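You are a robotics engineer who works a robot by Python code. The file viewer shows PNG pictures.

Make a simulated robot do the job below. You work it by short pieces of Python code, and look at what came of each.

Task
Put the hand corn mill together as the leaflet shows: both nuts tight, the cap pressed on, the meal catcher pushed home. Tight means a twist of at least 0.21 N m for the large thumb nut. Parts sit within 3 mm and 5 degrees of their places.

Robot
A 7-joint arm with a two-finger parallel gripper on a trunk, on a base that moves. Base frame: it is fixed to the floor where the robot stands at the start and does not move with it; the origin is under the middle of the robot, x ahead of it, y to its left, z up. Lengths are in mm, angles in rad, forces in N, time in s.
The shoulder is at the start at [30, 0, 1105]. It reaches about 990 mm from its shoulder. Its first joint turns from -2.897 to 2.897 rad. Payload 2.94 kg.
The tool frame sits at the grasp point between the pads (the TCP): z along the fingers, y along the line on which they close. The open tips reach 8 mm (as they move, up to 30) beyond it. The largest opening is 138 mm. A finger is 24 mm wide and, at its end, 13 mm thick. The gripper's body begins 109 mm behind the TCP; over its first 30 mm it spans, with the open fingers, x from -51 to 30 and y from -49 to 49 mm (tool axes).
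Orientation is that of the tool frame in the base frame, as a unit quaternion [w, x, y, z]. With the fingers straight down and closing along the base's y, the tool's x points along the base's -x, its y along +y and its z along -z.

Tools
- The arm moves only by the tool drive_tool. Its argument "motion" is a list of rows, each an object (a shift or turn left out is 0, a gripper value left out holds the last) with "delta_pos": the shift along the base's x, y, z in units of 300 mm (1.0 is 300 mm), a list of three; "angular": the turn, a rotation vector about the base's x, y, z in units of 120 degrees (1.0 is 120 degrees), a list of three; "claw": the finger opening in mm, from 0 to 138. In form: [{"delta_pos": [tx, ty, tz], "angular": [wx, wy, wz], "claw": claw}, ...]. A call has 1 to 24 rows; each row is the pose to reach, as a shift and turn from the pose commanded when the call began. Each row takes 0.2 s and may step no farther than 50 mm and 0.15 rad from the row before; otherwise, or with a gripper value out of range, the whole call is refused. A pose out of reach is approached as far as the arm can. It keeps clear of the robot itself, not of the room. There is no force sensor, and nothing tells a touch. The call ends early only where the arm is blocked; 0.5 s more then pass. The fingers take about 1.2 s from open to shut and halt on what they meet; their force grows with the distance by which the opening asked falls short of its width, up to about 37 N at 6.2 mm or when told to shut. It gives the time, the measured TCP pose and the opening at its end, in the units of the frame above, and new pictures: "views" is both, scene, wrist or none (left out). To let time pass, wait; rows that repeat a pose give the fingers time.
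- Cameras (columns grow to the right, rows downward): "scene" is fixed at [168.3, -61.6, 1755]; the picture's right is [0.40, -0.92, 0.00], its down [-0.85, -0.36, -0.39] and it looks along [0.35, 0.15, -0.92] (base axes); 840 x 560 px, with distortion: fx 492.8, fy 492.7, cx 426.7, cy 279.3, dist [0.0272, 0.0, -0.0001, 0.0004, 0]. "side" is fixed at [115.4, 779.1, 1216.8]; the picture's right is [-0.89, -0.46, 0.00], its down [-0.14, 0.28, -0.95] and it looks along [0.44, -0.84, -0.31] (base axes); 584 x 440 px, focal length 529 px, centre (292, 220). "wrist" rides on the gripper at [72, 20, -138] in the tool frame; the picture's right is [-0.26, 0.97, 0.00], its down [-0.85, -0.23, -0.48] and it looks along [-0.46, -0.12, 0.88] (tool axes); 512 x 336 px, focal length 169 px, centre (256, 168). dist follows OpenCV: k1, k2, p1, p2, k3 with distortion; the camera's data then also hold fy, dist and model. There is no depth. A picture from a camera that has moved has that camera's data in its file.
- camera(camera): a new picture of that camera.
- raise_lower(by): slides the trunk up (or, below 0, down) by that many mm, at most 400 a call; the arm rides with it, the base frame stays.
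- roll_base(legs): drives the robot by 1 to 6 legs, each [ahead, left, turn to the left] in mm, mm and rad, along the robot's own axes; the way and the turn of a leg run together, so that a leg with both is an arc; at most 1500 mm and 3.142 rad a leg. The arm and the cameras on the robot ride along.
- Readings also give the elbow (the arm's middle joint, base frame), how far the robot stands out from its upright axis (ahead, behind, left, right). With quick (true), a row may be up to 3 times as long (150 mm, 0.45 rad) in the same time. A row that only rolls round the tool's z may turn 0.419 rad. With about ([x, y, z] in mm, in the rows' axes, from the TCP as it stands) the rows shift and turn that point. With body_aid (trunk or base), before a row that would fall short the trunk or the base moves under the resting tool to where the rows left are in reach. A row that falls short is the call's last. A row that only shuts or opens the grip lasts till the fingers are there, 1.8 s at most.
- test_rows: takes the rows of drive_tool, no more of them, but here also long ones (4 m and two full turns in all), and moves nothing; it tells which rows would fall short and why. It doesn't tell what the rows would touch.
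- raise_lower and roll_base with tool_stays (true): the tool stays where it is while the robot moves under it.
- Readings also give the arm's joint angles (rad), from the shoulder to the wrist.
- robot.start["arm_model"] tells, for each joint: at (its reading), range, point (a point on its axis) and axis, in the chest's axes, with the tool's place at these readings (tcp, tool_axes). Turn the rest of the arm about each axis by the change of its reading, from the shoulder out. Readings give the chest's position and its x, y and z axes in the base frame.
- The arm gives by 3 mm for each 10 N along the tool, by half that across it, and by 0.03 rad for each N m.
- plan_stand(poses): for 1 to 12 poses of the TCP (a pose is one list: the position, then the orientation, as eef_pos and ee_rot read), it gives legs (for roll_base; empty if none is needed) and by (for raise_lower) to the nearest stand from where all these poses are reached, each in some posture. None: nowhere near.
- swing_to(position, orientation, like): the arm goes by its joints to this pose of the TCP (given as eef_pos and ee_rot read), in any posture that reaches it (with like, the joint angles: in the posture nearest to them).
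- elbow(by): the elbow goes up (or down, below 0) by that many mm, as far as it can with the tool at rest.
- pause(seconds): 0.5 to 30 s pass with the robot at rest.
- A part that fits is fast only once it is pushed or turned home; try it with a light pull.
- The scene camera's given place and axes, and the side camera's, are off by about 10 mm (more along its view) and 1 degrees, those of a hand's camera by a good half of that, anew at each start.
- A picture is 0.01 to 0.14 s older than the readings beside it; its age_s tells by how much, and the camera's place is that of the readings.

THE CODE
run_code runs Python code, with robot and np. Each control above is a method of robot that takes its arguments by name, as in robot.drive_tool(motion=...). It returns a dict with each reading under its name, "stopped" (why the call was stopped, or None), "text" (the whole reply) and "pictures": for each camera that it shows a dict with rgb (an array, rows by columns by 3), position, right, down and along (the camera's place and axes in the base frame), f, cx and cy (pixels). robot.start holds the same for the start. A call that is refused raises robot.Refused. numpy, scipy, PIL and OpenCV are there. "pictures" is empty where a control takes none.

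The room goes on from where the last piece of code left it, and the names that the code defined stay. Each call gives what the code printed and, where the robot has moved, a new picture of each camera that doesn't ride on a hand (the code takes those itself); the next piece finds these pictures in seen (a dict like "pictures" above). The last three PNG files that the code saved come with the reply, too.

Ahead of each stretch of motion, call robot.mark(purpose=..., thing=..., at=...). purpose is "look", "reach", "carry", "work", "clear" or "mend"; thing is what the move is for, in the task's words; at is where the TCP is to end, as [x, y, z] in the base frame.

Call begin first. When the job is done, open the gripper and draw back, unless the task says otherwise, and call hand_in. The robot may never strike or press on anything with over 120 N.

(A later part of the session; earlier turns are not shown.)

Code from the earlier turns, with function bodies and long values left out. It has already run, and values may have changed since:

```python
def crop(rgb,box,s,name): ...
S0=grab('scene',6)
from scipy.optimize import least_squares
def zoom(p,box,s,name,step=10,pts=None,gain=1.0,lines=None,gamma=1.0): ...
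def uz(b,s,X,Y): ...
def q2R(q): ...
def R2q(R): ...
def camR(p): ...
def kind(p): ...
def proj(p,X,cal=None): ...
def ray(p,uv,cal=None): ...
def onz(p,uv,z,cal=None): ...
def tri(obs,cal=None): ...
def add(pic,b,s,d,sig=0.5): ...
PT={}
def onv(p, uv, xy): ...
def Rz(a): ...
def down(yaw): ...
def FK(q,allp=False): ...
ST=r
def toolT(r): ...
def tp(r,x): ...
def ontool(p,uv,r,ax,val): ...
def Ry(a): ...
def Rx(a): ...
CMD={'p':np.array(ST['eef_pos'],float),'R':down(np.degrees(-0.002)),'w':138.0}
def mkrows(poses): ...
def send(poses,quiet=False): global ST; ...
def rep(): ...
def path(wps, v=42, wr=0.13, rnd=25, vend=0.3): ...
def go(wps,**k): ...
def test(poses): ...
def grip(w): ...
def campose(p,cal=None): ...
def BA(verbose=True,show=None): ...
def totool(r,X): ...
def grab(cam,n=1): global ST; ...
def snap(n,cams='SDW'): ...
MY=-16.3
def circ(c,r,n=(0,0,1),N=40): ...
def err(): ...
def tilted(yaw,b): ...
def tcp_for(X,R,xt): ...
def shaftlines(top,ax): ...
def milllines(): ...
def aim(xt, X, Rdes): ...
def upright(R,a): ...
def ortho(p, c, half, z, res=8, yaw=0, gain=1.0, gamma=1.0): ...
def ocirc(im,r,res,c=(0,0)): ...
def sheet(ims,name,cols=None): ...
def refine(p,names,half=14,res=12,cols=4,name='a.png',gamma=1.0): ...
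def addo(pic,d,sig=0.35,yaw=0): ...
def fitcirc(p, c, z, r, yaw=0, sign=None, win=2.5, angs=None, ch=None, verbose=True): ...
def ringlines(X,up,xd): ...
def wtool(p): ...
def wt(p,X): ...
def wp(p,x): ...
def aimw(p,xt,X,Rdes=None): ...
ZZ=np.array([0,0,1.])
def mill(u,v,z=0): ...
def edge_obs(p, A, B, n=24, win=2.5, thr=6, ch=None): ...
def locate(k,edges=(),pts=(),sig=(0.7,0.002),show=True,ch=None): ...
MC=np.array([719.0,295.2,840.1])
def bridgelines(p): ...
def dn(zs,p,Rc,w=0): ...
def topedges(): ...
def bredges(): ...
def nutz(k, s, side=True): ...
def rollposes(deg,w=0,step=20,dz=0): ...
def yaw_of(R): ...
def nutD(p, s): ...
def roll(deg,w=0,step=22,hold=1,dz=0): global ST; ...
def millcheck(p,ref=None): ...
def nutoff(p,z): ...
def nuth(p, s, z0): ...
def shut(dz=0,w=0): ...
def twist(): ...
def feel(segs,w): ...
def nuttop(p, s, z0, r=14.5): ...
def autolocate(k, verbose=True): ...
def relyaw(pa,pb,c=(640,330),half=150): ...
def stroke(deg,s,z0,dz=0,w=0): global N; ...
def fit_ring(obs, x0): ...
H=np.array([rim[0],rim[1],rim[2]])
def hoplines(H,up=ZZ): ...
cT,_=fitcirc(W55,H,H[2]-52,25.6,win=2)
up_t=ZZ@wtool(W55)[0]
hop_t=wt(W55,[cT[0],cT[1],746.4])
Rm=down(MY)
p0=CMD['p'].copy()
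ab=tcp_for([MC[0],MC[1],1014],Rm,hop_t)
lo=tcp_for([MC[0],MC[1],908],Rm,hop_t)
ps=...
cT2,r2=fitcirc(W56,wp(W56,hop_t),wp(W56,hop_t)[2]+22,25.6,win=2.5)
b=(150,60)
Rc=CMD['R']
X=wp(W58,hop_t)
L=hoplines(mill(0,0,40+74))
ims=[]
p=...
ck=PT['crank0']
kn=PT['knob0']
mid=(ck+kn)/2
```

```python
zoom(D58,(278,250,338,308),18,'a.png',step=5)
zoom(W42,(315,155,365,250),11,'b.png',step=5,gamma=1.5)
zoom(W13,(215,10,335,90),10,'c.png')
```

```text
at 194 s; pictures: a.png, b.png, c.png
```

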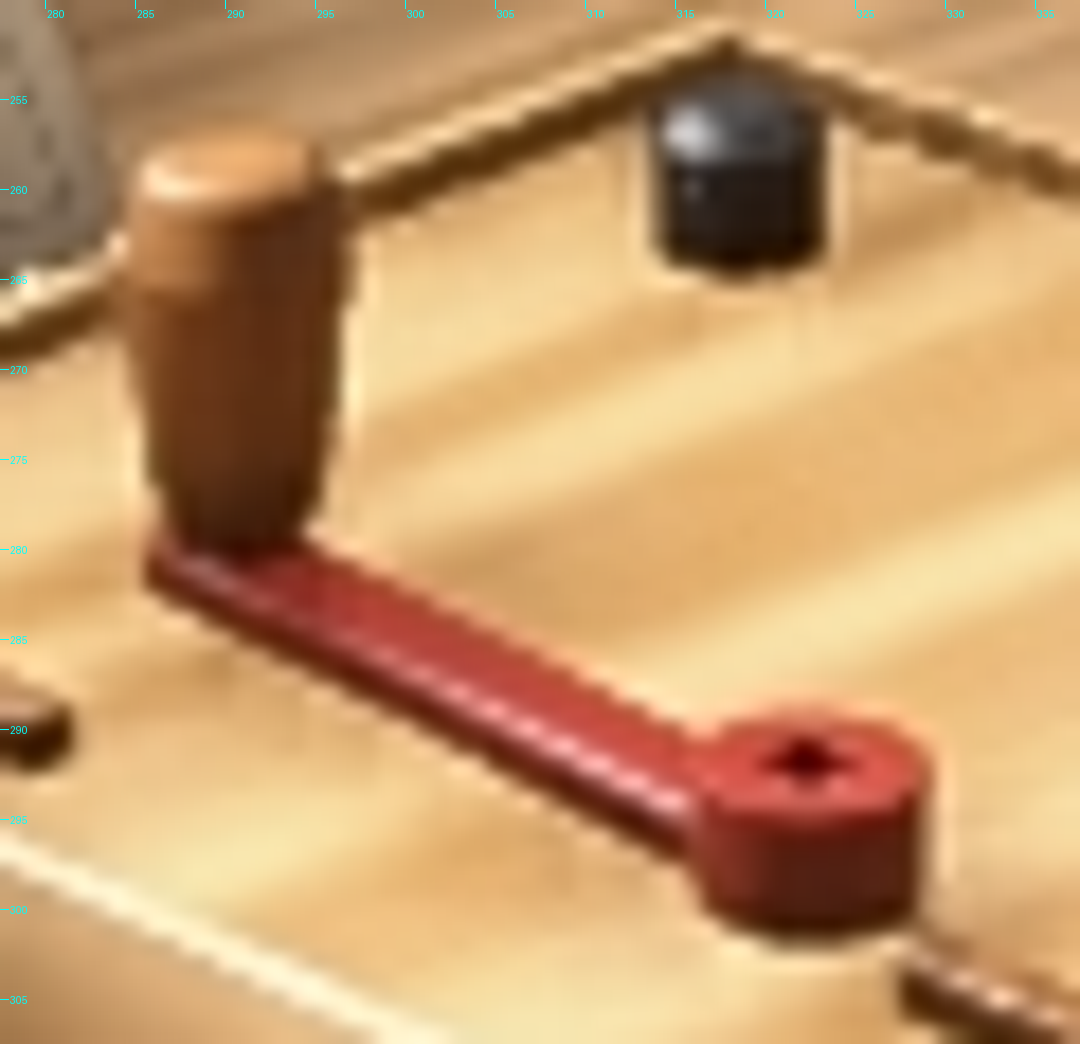

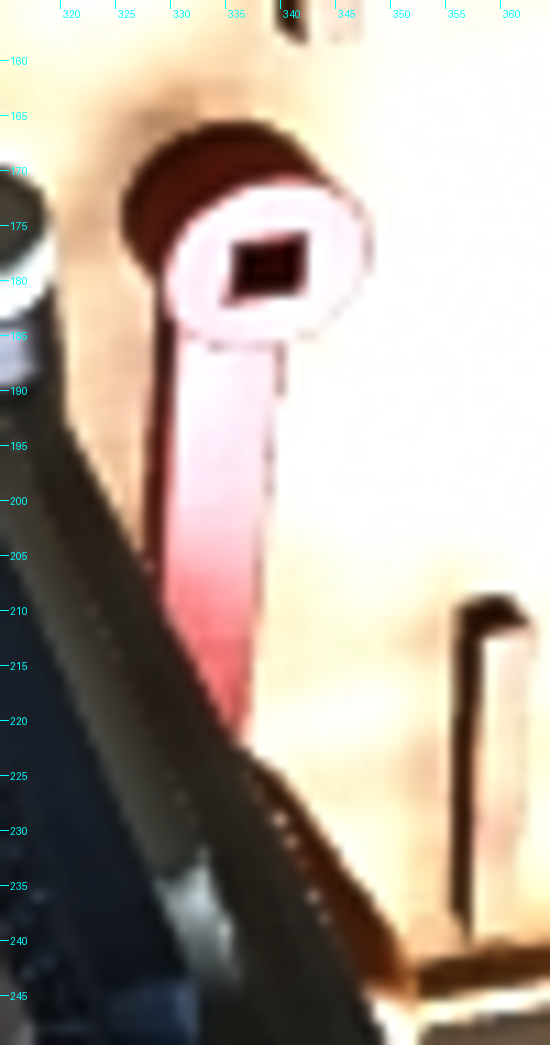

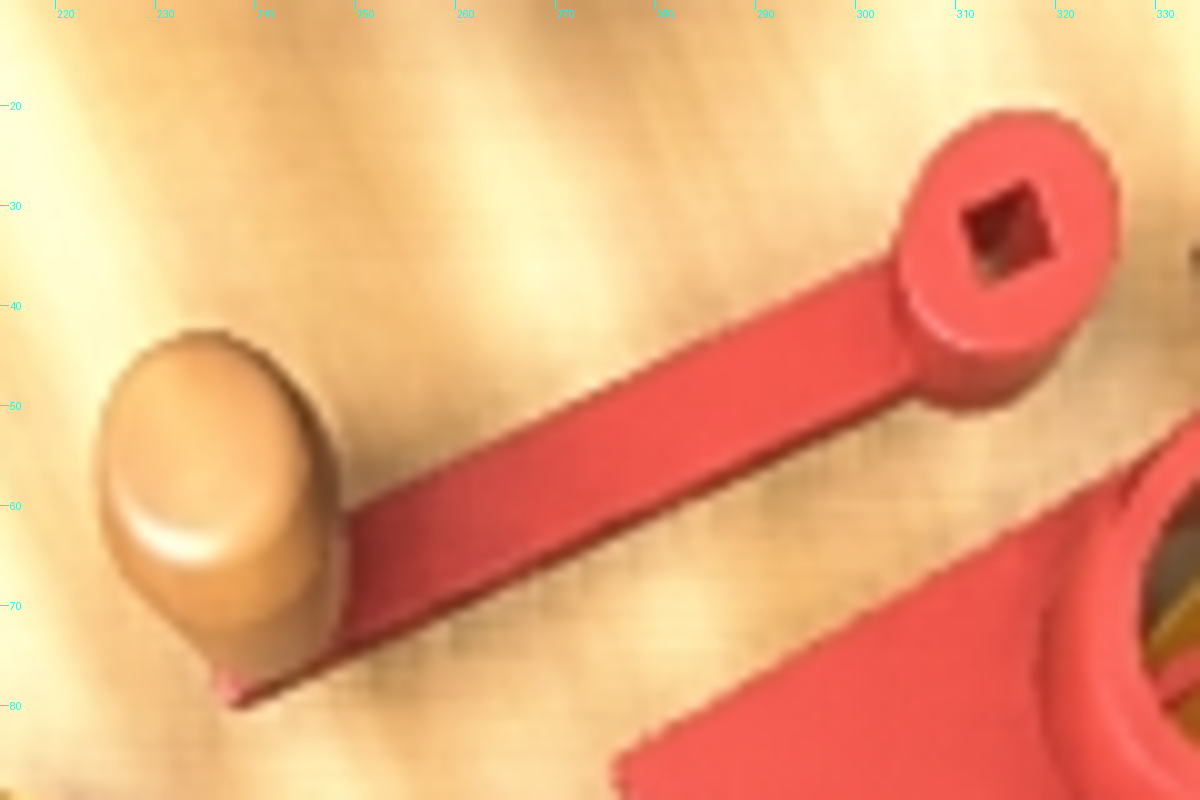

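```python
def crankR(x): return Rz(x[0])@Ry(x[1])   # x: yaw, pitch (positive = knob end down)
def linedist(p,A,B,uv):
    a,b=proj(p,A),proj(p,B); d=(b-a)/np.linalg.norm(b-a); return (np.array(uv)-a)@[-d[1],d[0]]
bD=(278,250); bW=(215,10)
LO=[(D58,(1,0),[uz(bD,18,180,560),uz(bD,18,680,803)]),(D58,(1,1),[uz(bD,18,150,590),uz(bD,18,680,862)]),(D58,(-1,0),[uz(bD,18,310,535),uz(bD,18,690,735)]),
    (W13,(-1,0),[uz(bW,10,345,515),uz(bW,10,890,258)]),(W13,(1,1),[uz(bW,10,238,712),uz(bW,10,915,395)]),
    (W42,(-1,1),[uz((315,155),11,152,300),uz((315,155),11,143,545)]),(W42,(-1,0),[uz((315,155),11,178,335),uz((315,155),11,163,595)]),(W42,(1,0),[uz((315,155),11,283,350),uz((315,155),11,250,730)])]
locate('W42',[],[(PT['crank0'],uz((315,155),11,269,267)),(PT['nutA'],proj(W42,[392.19,-147.6,760.7]))])
def f(x):
    R=crankR(x); r=[]
    for p,(s,lo),uvs in LO:
        o=np.array([0,s*x[4]/2,-x[2]-lo*x[3]]); A=ck+R@(o+[10,0,0]); B=ck+R@(o+[100,0,0]); r+=[linedist(p,A,B,uv) for uv in uvs]
    return np.array(r)
s=least_squares(f,[-22.5,1,5,5,15]); print(s.x.round(2),s.fun.round(2))
Rk=crankR(s.x); print('knob top in crank frame',(kn-ck)@Rk,'arm end bottom z',(ck+Rk@[107,0,-s.x[2]-s.x[3]])[2])
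cp=tri([(S0,uz((425,235),6,921,542)),(D58,uz(bD,18,742,112)),(W2,uz((5,10),6.5,686,986))]); print('cap',cp)
for n,v in dict(L=(650,170),R=(828,170),botL=(655,250),botR=(825,245),top=(742,100)).items(): print(n,onv(D58,uz(bD,18,*v),cp))
```

```text
W42 pose fix [ 0.13 -0.11 -0.17] [0.01 0.02 0.01] n 0 med res px  [ 0.05  0.08 -0.01 -0.11]
[-23.05  -0.2    8.57   6.83  14.21] [-0.34  0.5   0.04  0.39  0.16 -0.15  0.   -0.3   0.04  0.27  0.74  0.22  0.1  -0.11  0.14 -0.28]
knob top in crank frame [97.58954525  0.5556773  38.36268539] arm end bottom z 746.7740940243879
cap [ 575.15935773 -235.80908965  763.88745997]
L (np.float64(756.4), np.float64(-11.0))
R (np.float64(756.8), np.float64(11.5))
botL (np.float64(745.5), np.float64(-10.3))
botR (np.float64(746.5), np.float64(11.3))
top (np.float64(766.1), np.float64(0.5))
at 194 s; pictures: none, as the robot has not moved
```

```python
CY=-23.0
Rc=CMD['R']; p0=CMD['p']+[0,0,1.5]
robot.mark(purpose="clear",thing="hopper",at=(p0+[0,0,45]).tolist())
send([(p0,Rc,138)],True)
pS=np.array([MC[0]+0.1,MC[1]+0.1,996.5]); Rs=down(MY-11.5)
robot.mark(purpose="reach",thing="shaft's square end",at=pS.tolist())
ps=path([(p0+[0,0,25],Rc,138),(pS,Rs,60)],v=18)
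send(ps+[(pS,Rs,22)],True); snap(59,'DW'); N=60
locate('W59',[(mill(-60,75),mill(-60,-75)),(mill(-60,75),mill(-35,75)),(mill(-60,-75),mill(-40,-75))],[],ch=(1,-1.3,0))
c,r=fitcirc(W59,MC,994.2,3.4,win=2); print(wt(W59,c))
sheet([zoom(W59,(225,130,290,195),9,None,step=5),zoom(D59,(35,185,100,250),9,None,step=5)],'a.png')
```

```text
t 197.0 pos [717.7 296.2 996.4] err [-1.4  0.9 -0.1] rot err deg [-0.31  0.19  0.26] w 21.8 q [-0.342, 0.557, -0.312, 1.494, 0.176, 1.121, 0.478]
W59 pose fix [-1.56 -0.22 -0.26] [ 0.04 -0.05 -0.01] n 70 med res px 0.12 []
circle [718.56 295.36] r 2.91 rms 0.09
[-0.52817293 -0.5593621   2.91899026]
at 197 s; pictures: scene, side, a.png
```

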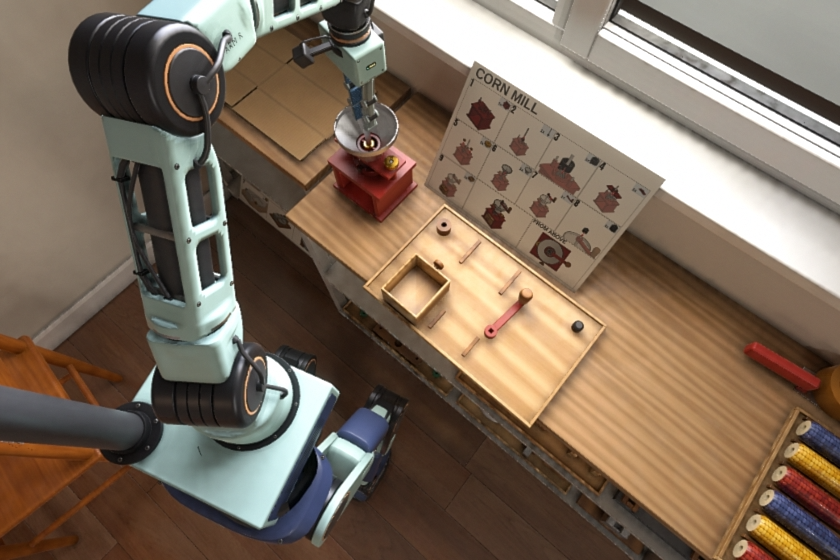

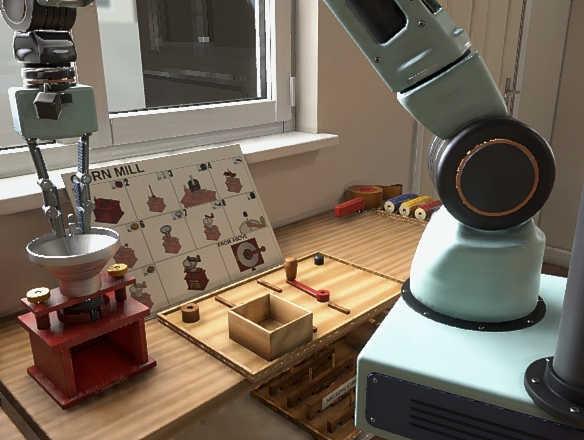

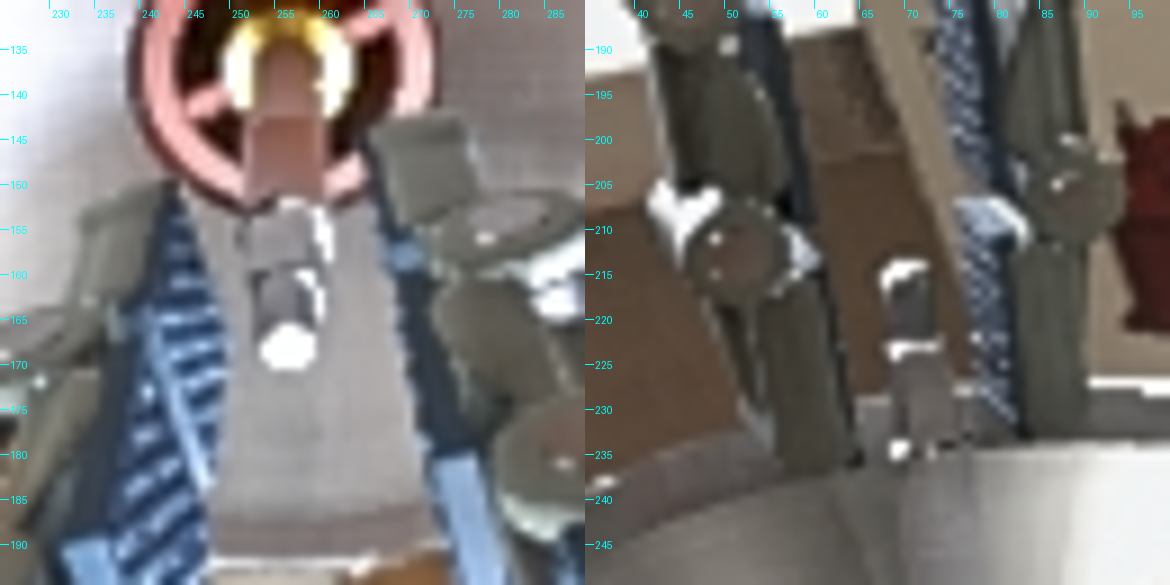

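```python
snap(60)
zoom(S60,(0,0,840,560),1.6,'s.png',step=50)
zoom(D60,(0,0,584,440),2,'d.png',step=50)
zoom(W60,(0,0,512,336),2.5,'w.png',step=50)
```

```text
t 197.0 pos [717.7 296.2 996.4] err [-1.4  0.9 -0.1] rot err deg [-0.31  0.19  0.26] w 21.8 q [-0.342, 0.557, -0.312, 1.494, 0.176, 1.121, 0.478]
at 197 s; pictures: s.png, d.png, w.png
```

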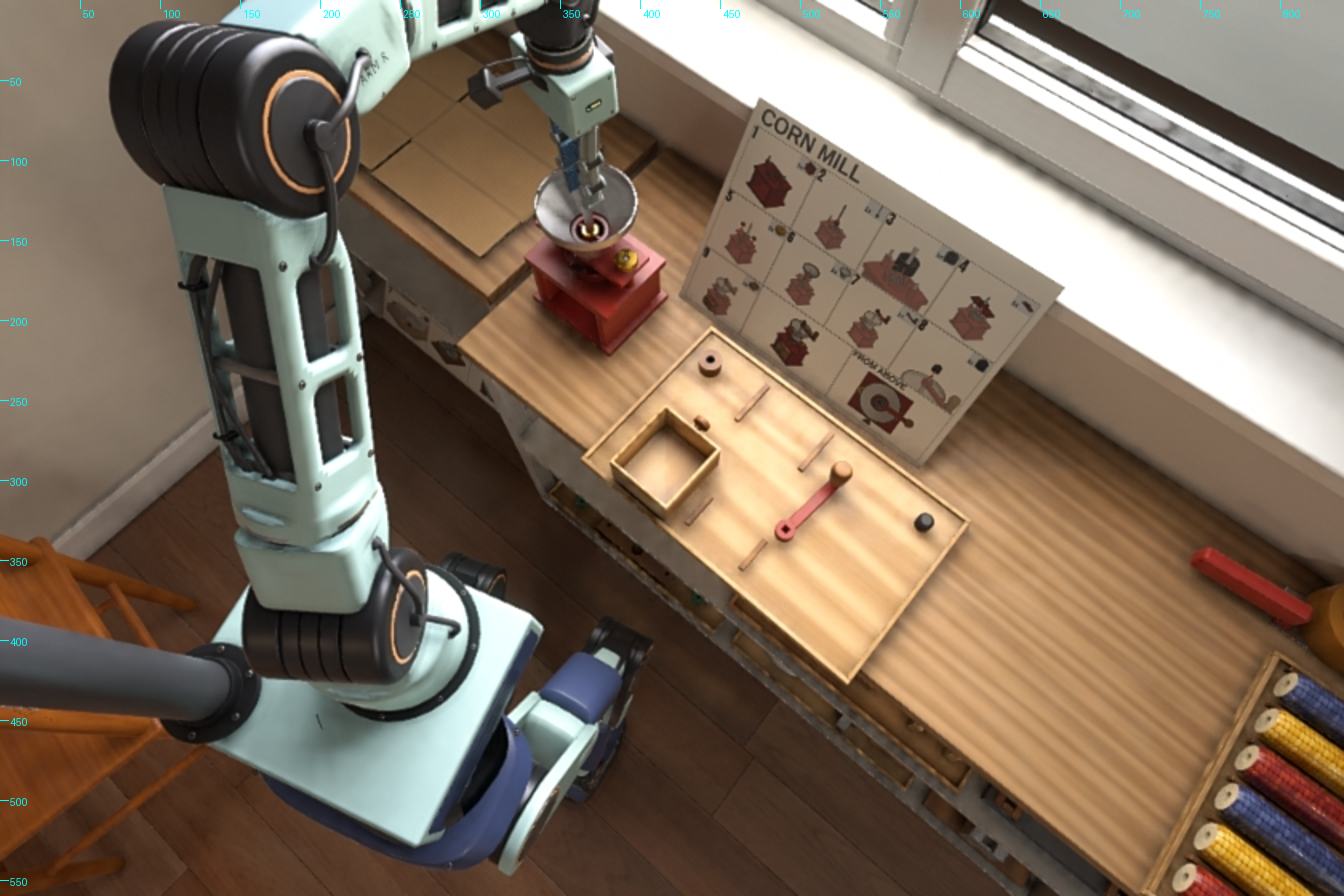

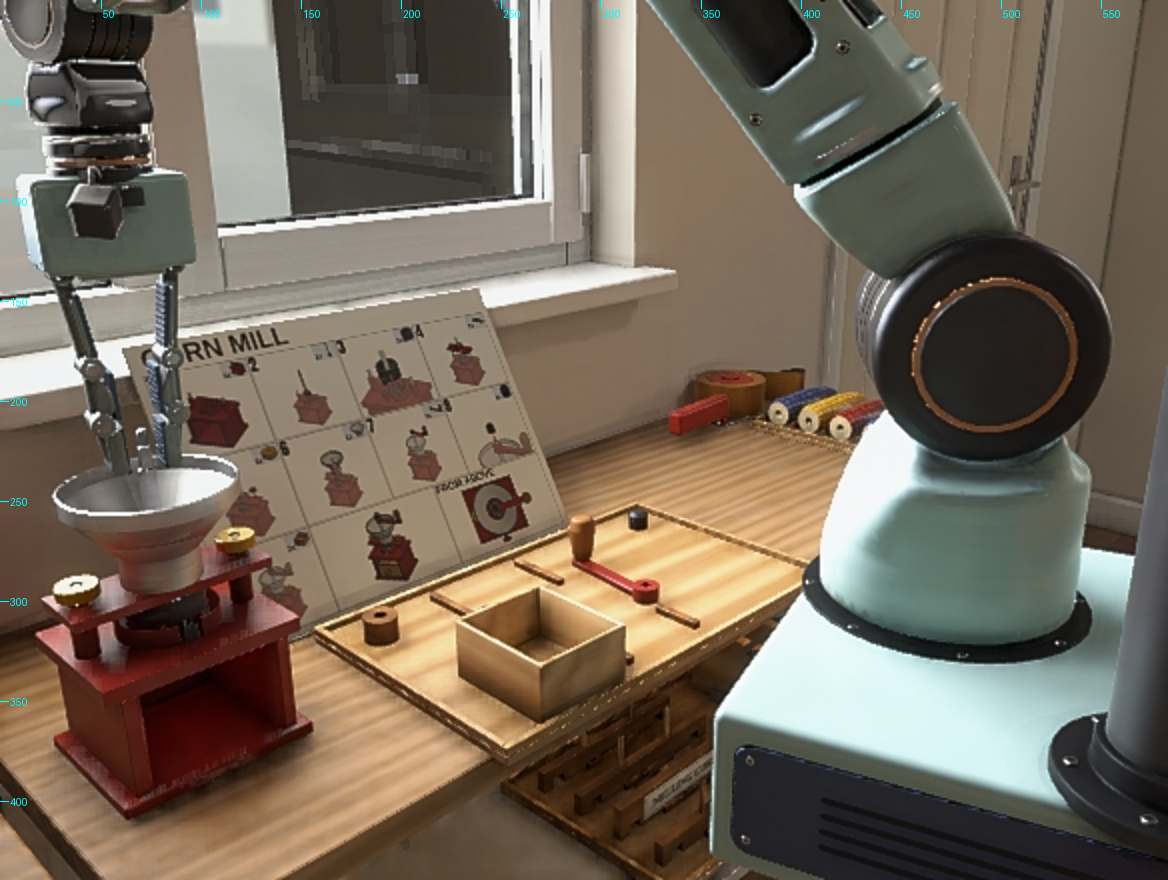

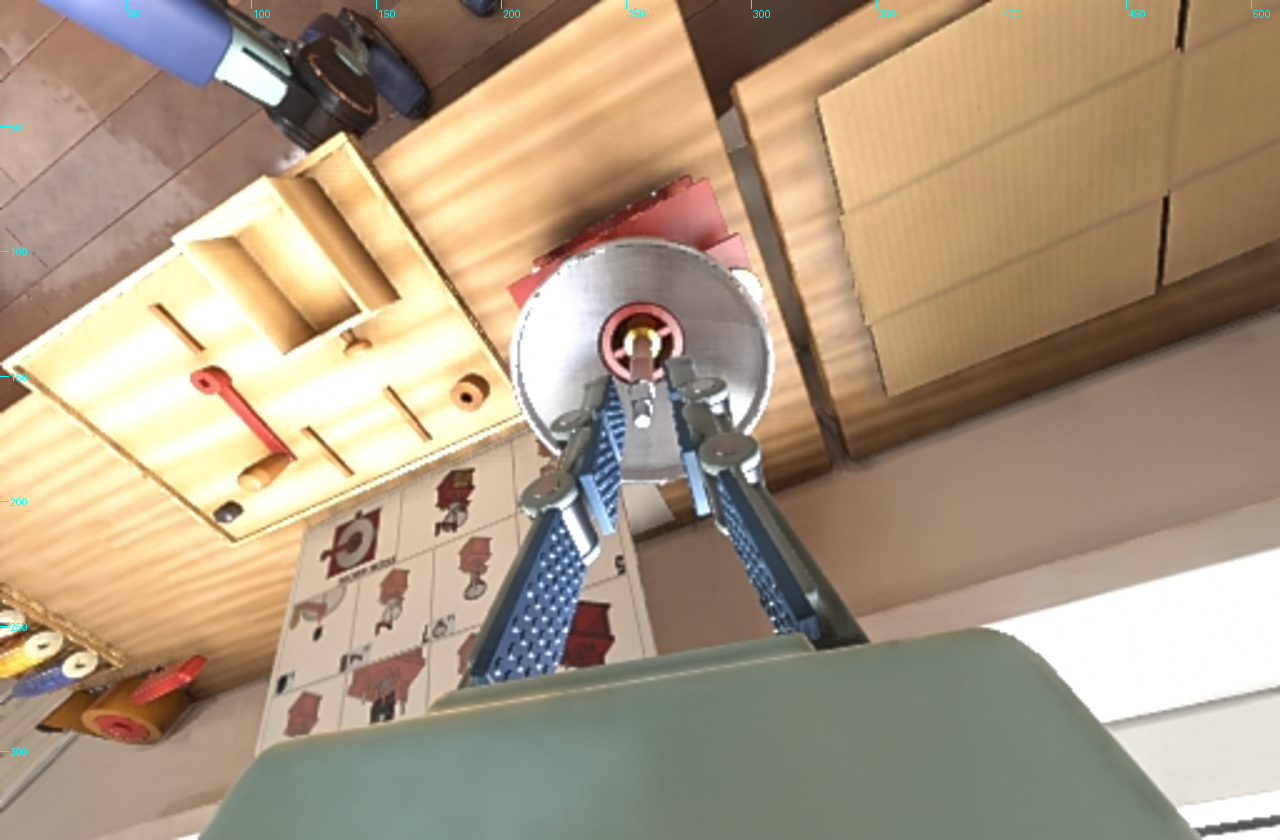

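```python
robot.mark(purpose="work",thing="shaft's square end, turned into line with the mill",at=[719.1,295.3,996.5])
shut(); rep()
roll(-11.5,w=0,step=7,hold=0)
snap(61); print('twist',twist())
sheet([zoom(W61,(206,110,306,210),7,None),zoom(D61,(20,170,120,270),7,None)],'a.png')
```

```text
t 197.8 pos [717.6 296.1 996.4] err [-1.5  0.8 -0.1] rot err deg [-0.31  0.19  0.26] w 8.5 q [-0.342, 0.557, -0.312, 1.494, 0.176, 1.121, 0.478]
t 198.6 pos [719.6 294.7 998. ] err [ 0.5 -0.6  1.5] rot err deg [ 0.15  0.21 -0.14] w 8.5 q [-0.305, 0.553, -0.265, 1.492, 0.157, 1.121, 0.293]
t 198.6 pos [719.6 294.7 998. ] err [ 0.5 -0.6  1.5] rot err deg [ 0.15  0.21 -0.14] w 8.5 q [-0.305, 0.553, -0.265, 1.492, 0.157, 1.121, 0.293]
twist -0.13841826722785117
at 199 s; pictures: scene, side, a.png
```

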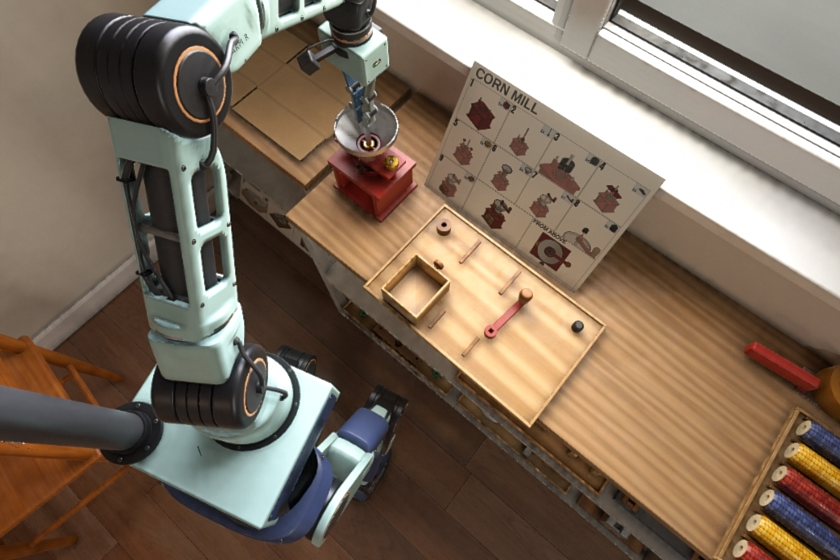

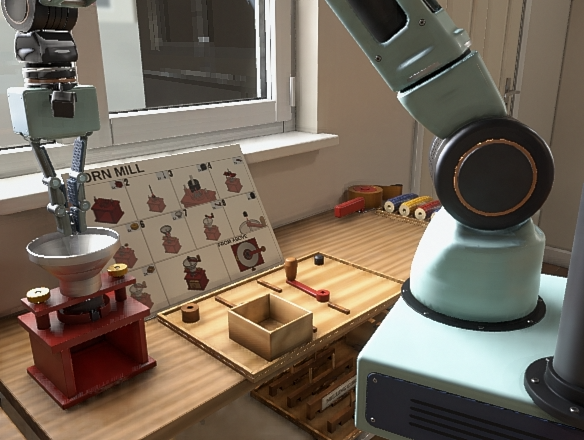

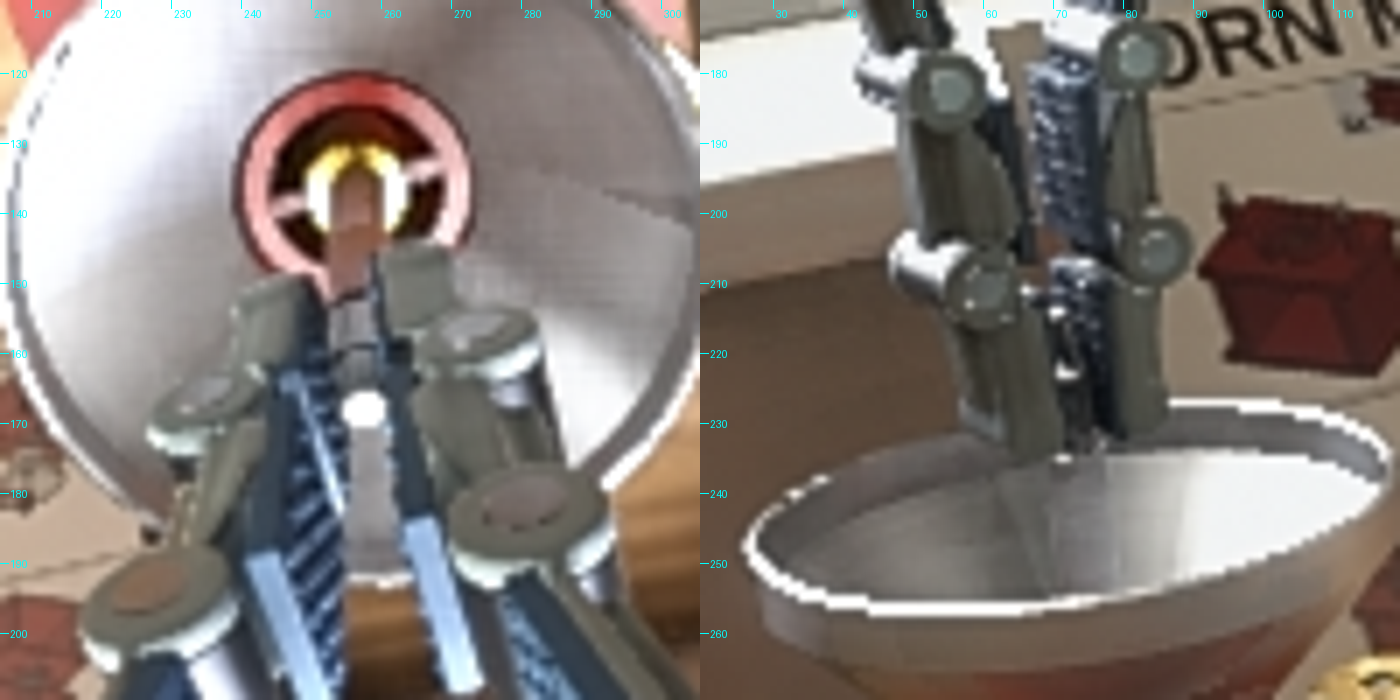

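```python
print(ck,kn,CY)
CU=Rz(CY)[:,0]; CV=Rz(CY)[:,1]
gp=np.array([ck[0],ck[1],0])+30*CU
robot.mark(purpose="clear",thing="shaft",at=[719.1,295.3,1040])
grip(26)
hov=gp+[0,0,822]
robot.mark(purpose="reach",thing="crank",at=(gp+[0,0,778]).round(1).tolist())
P=path([((719.1,295.3,1050),None,28),((640,160,1030),down(-19),32),(gp+[0,0,880],down(CY),34),(hov,None,34)],rnd=30)
print(len(P))
send(P)
snap(62)
zoom(W62,(106,40,406,260),4,'a.png',step=20,pts=proj(W62,np.array([ck,kn,gp+[0,0,753.3]])))
o=[ortho(p,MC,11,982,25,MY) for p in (S62,D62)]
sheet(o+[zoom(D62,(50,195,95,250),10,None)],'b.png')
```

```text
[493.096093   -75.88581205 761.80654277] [ 582.99247524 -113.52631773  800.50481848] -23.0
t 199.1 pos [719.3 294.5 998.4] err [ 0.2 -0.8  1.9] rot err deg [ 0.15  0.21 -0.03] w 25.7 q [-0.305, 0.553, -0.265, 1.492, 0.157, 1.121, 0.295]
16
t 202.8 pos [520.9 -87.9 822.8] err [ 0.2 -0.3  0.8] rot err deg [0.02 0.11 0.4 ] w 33.4 q [0.48, 0.684, -0.337, 1.913, 0.375, 0.607, -0.663]
t 202.8 pos [520.9 -87.9 822.8] err [ 0.2 -0.3  0.8] rot err deg [0.02 0.11 0.4 ] w 33.4 q [0.48, 0.684, -0.337, 1.913, 0.375, 0.607, -0.663]
at 203 s; pictures: scene, side, a.png, b.png
```

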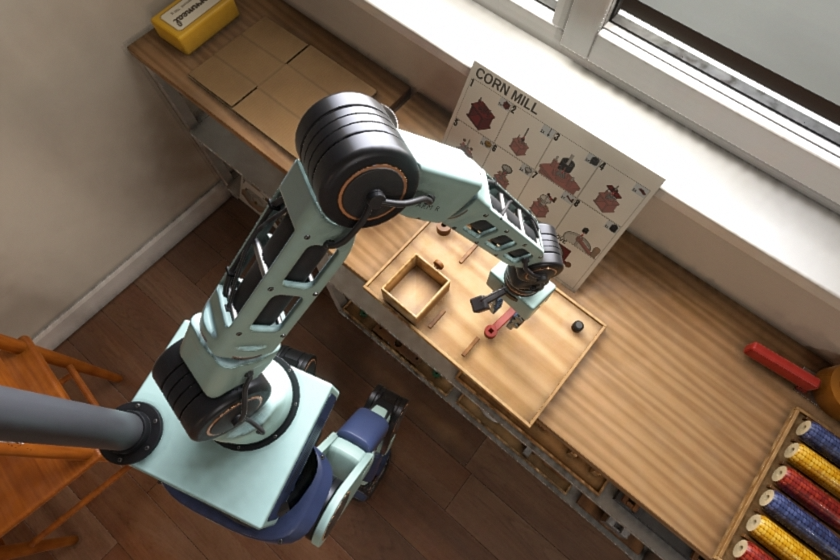

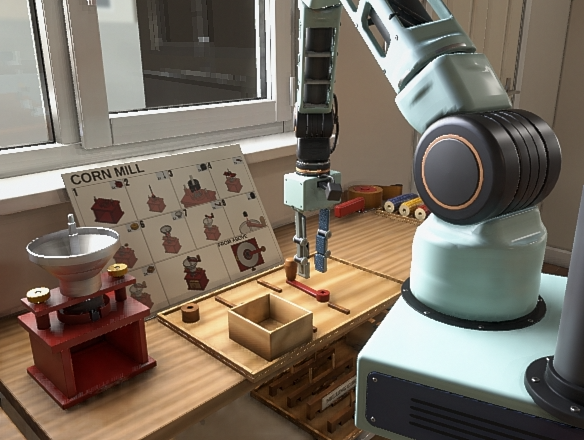

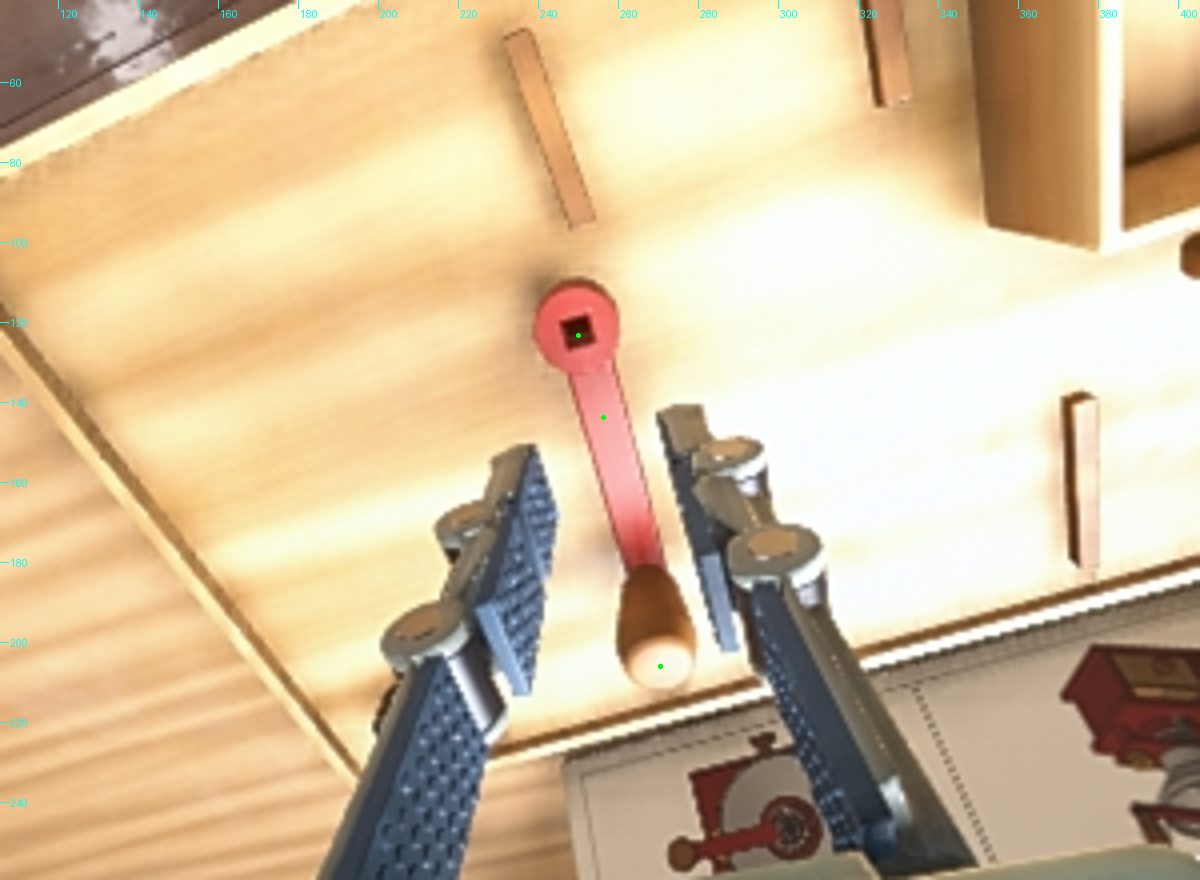

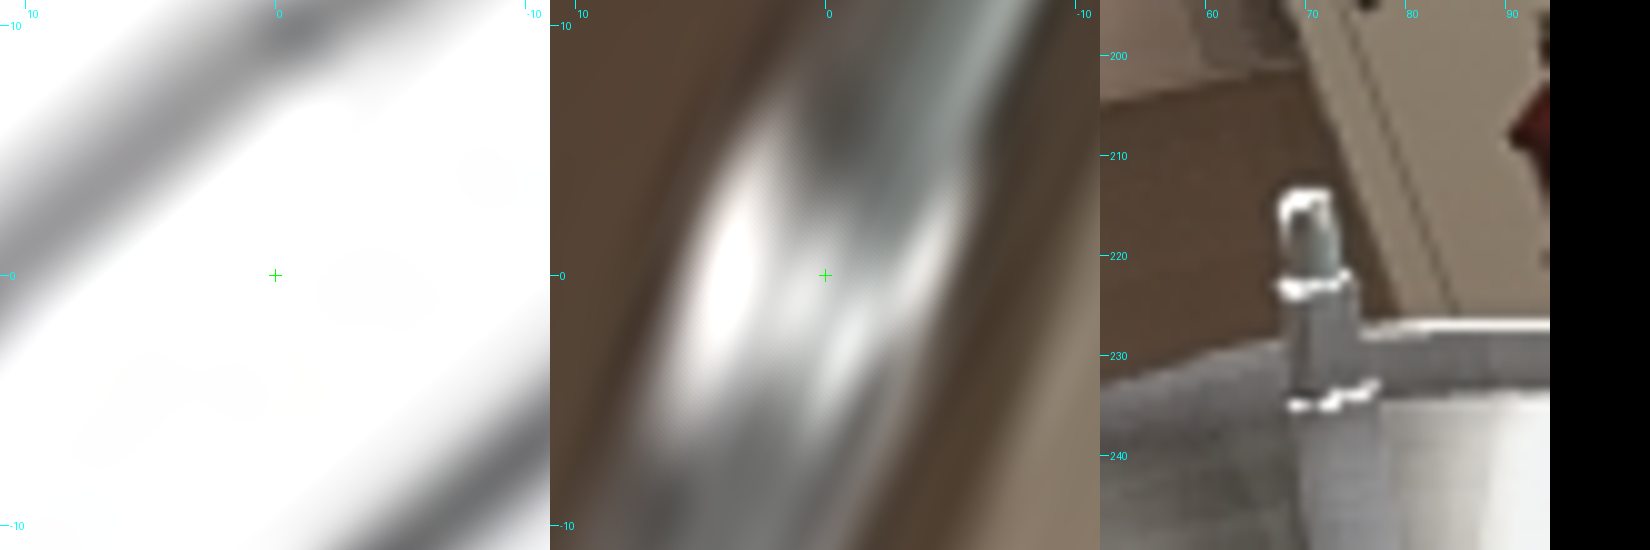

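```python
o1=ortho(W62,ck,20,761.8,16,CY); o2=ortho(W62,ck+45*CU,60,753.3,5.33,CY)
sheet([o1,o2],'a.png')
print(fitcirc(W62,ck,761.8,13,win=2,angs=None))
zoom(W62,(236,180,512,336),5,'b.png',step=0)
print(wt(W62,ck),wt(W62,gp+[0,0,750]))
```

```text
circle [492.47 -75.41] r 12.88 rms 0.33
(array([492.47217281, -75.40687674, 761.8       ]), np.float64(12.87516705364336))
[30.1986628   0.0185518  59.45037413] [ 0.19885063 -0.17510584 71.25580588]
at 203 s; pictures: a.png, b.png
```

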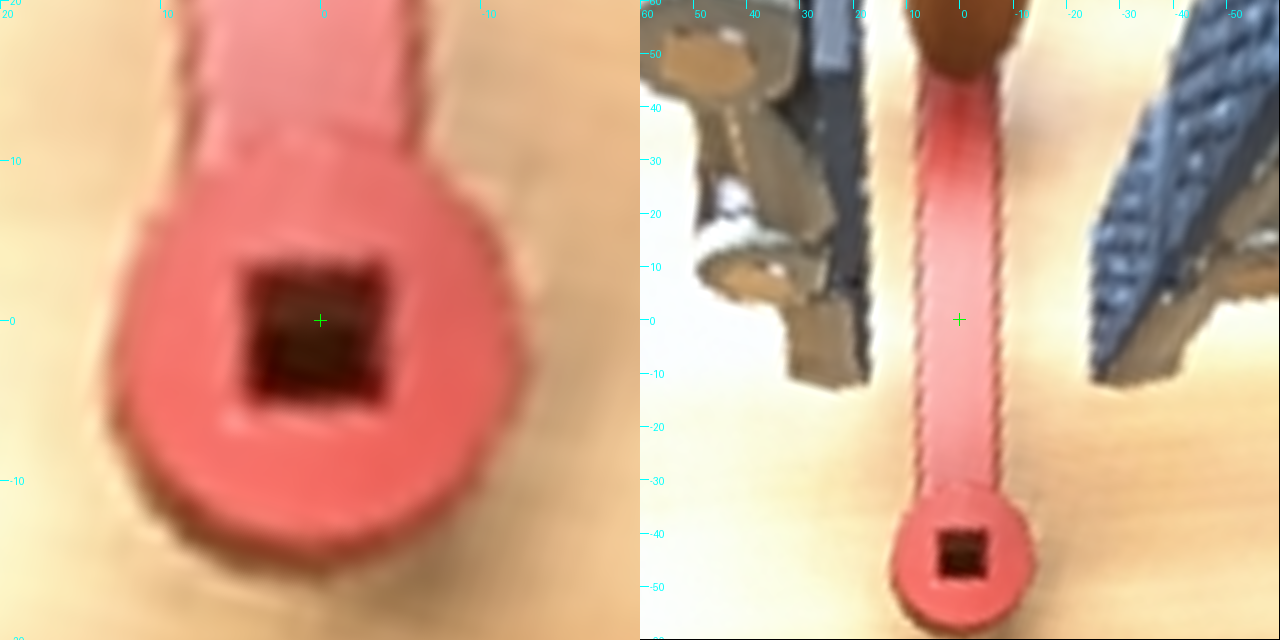

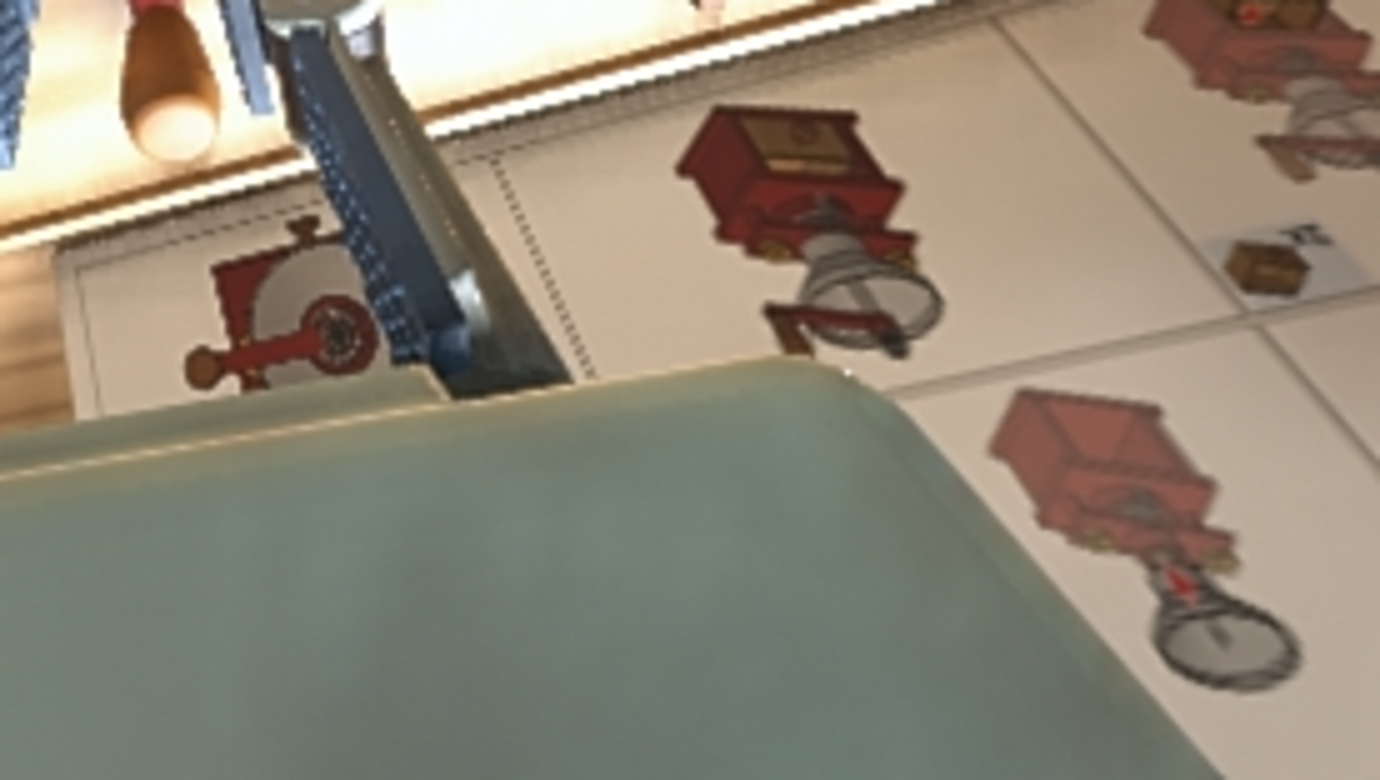

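```python
tg=gp+[-0.3,0.4,777.0]
send(path([(tg,None,26)],v=25))
snap(63)
sheet([zoom(W63,(196,90,316,210),6,None),zoom(D63,(275,245,345,315),10,None)],'a.png')
h,r=fitcirc(W63,ck,761.8,13,win=2); print(wt(W63,h))
```

```text
t 204.4 pos [519.3 -86.2 777.3] err [-1.1  1.   0.3] rot err deg [ 0.14  0.09 -0.07] w 26.1 q [0.517, 0.778, -0.288, 1.906, 0.414, 0.52, -0.686]
t 204.4 pos [519.3 -86.2 777.3] err [-1.1  1.   0.3] rot err deg [ 0.14  0.09 -0.07] w 26.1 q [0.517, 0.778, -0.288, 1.906, 0.414, 0.52, -0.686]
circle [493.73 -76.75] r 12.91 rms 0.24
[29.19945763 -1.14768685 16.20936083]
at 204 s; pictures: scene, side, a.png
```

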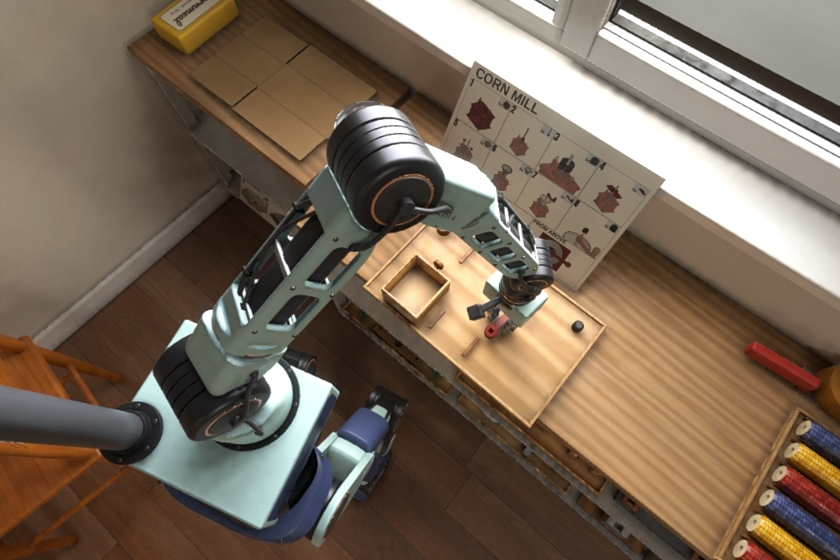

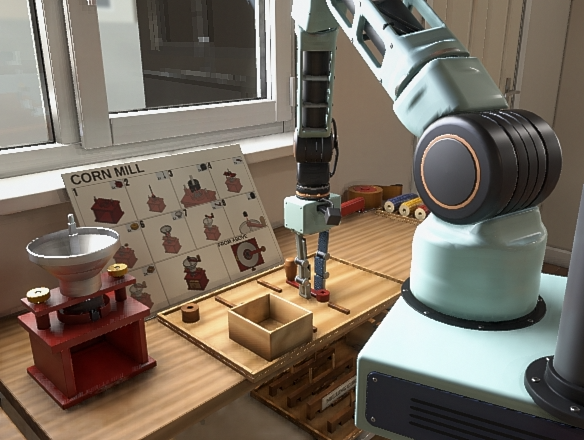

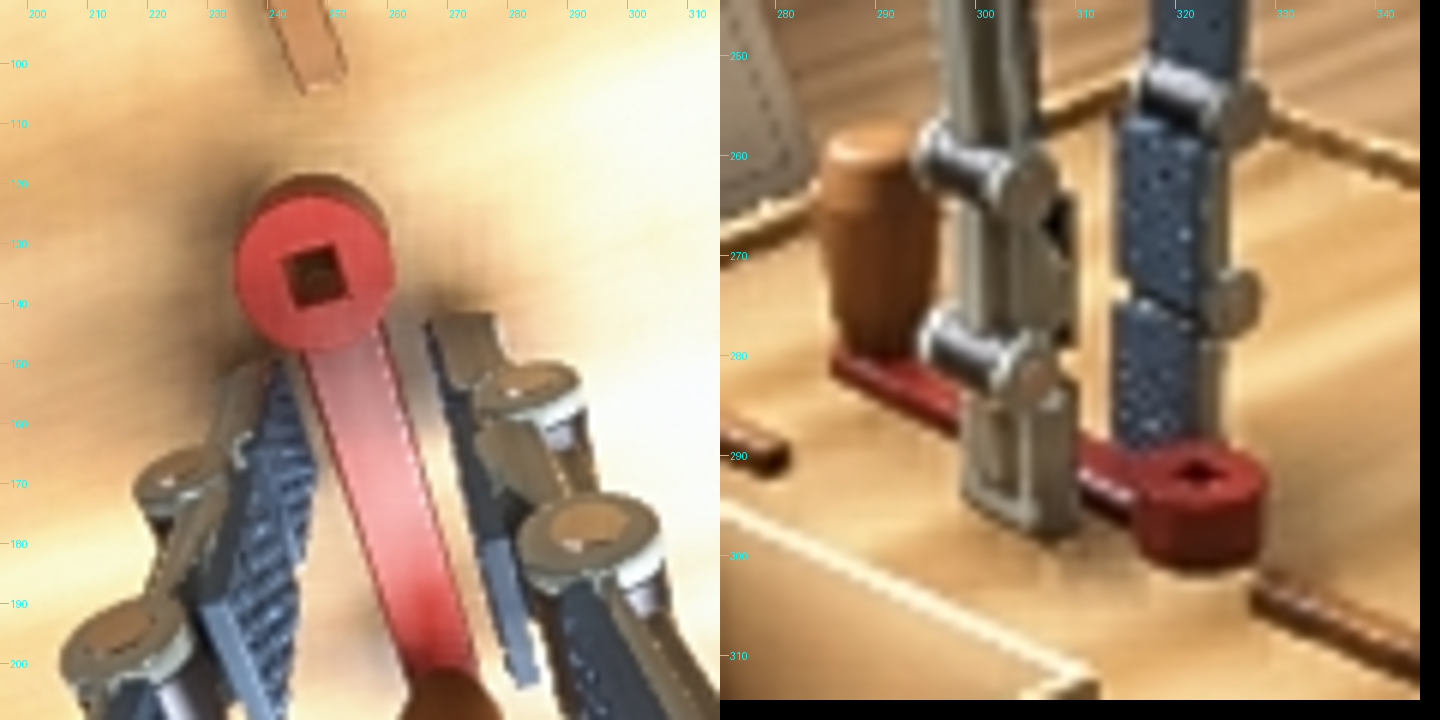

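```python
R,t=toolT(ST)
pts=[]
for z in (28,30,32):
    for x,y in ((12,13),(12,26),(-12,26)):
        pts.append(t+R@np.array([x,y,z]))
pts=np.array(pts)
print(proj(D63,pts).round(1)); print(pts[:,2].round(1))
hb=circ(np.array([ck[0],ck[1],746.4]),13); ht=circ(ck,13)
zoom(D63,(285,270,335,310),22,'a.png',pts=proj(D63,pts),lines=[proj(D63,hb),proj(D63,ht)])
```

```text
[[311.6 296.9]
 [306.6 298.8]
 [298.6 294.6]
 [311.6 297.8]
 [306.6 299.7]
 [298.6 295.5]
 [311.6 298.7]
 [306.6 300.7]
 [298.6 296.4]]
[749.3 749.4 749.3 747.3 747.4 747.3 745.3 745.4 745.3]
at 204 s; pictures: a.png
```

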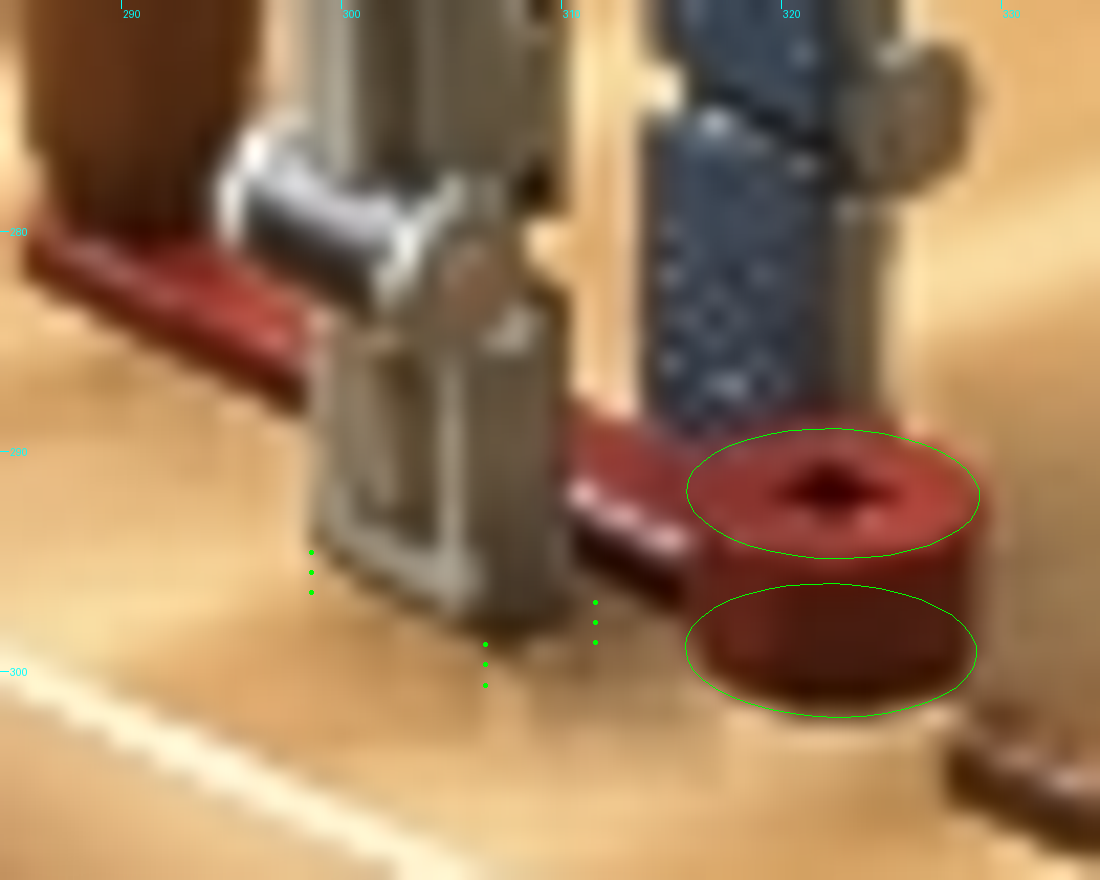

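```python
p=CMD['p']+np.array([0,0,-2.4])-0.7*CV
send([(p,CMD['R'],26),(p,CMD['R'],0)])
snap(64)
h,r=fitcirc(W64,ck,761.8,13,win=2); print(wt(W64,h))
sheet([zoom(W64,(196,90,316,210),6,None),zoom(D64,(275,245,345,315),10,None)],'a.png')
ortho(W64,h,20,761.8,16,CY).save('b.png')
```

```text
t 205.2 pos [518.9 -87.8 777. ] err [-1.2  0.1  2.4] rot err deg [ 0.14  0.09 -0.07] w 16.3 q [0.522, 0.78, -0.286, 1.902, 0.414, 0.518, -0.689]
t 205.2 pos [518.9 -87.8 777. ] err [-1.2  0.1  2.4] rot err deg [ 0.14  0.09 -0.07] w 16.3 q [0.522, 0.78, -0.286, 1.902, 0.414, 0.518, -0.689]
circle [493.5 -76.2] r 12.85 rms 0.13
[29.02145387  0.16339651 15.23894695]
at 205 s; pictures: scene, side, a.png, b.png
```

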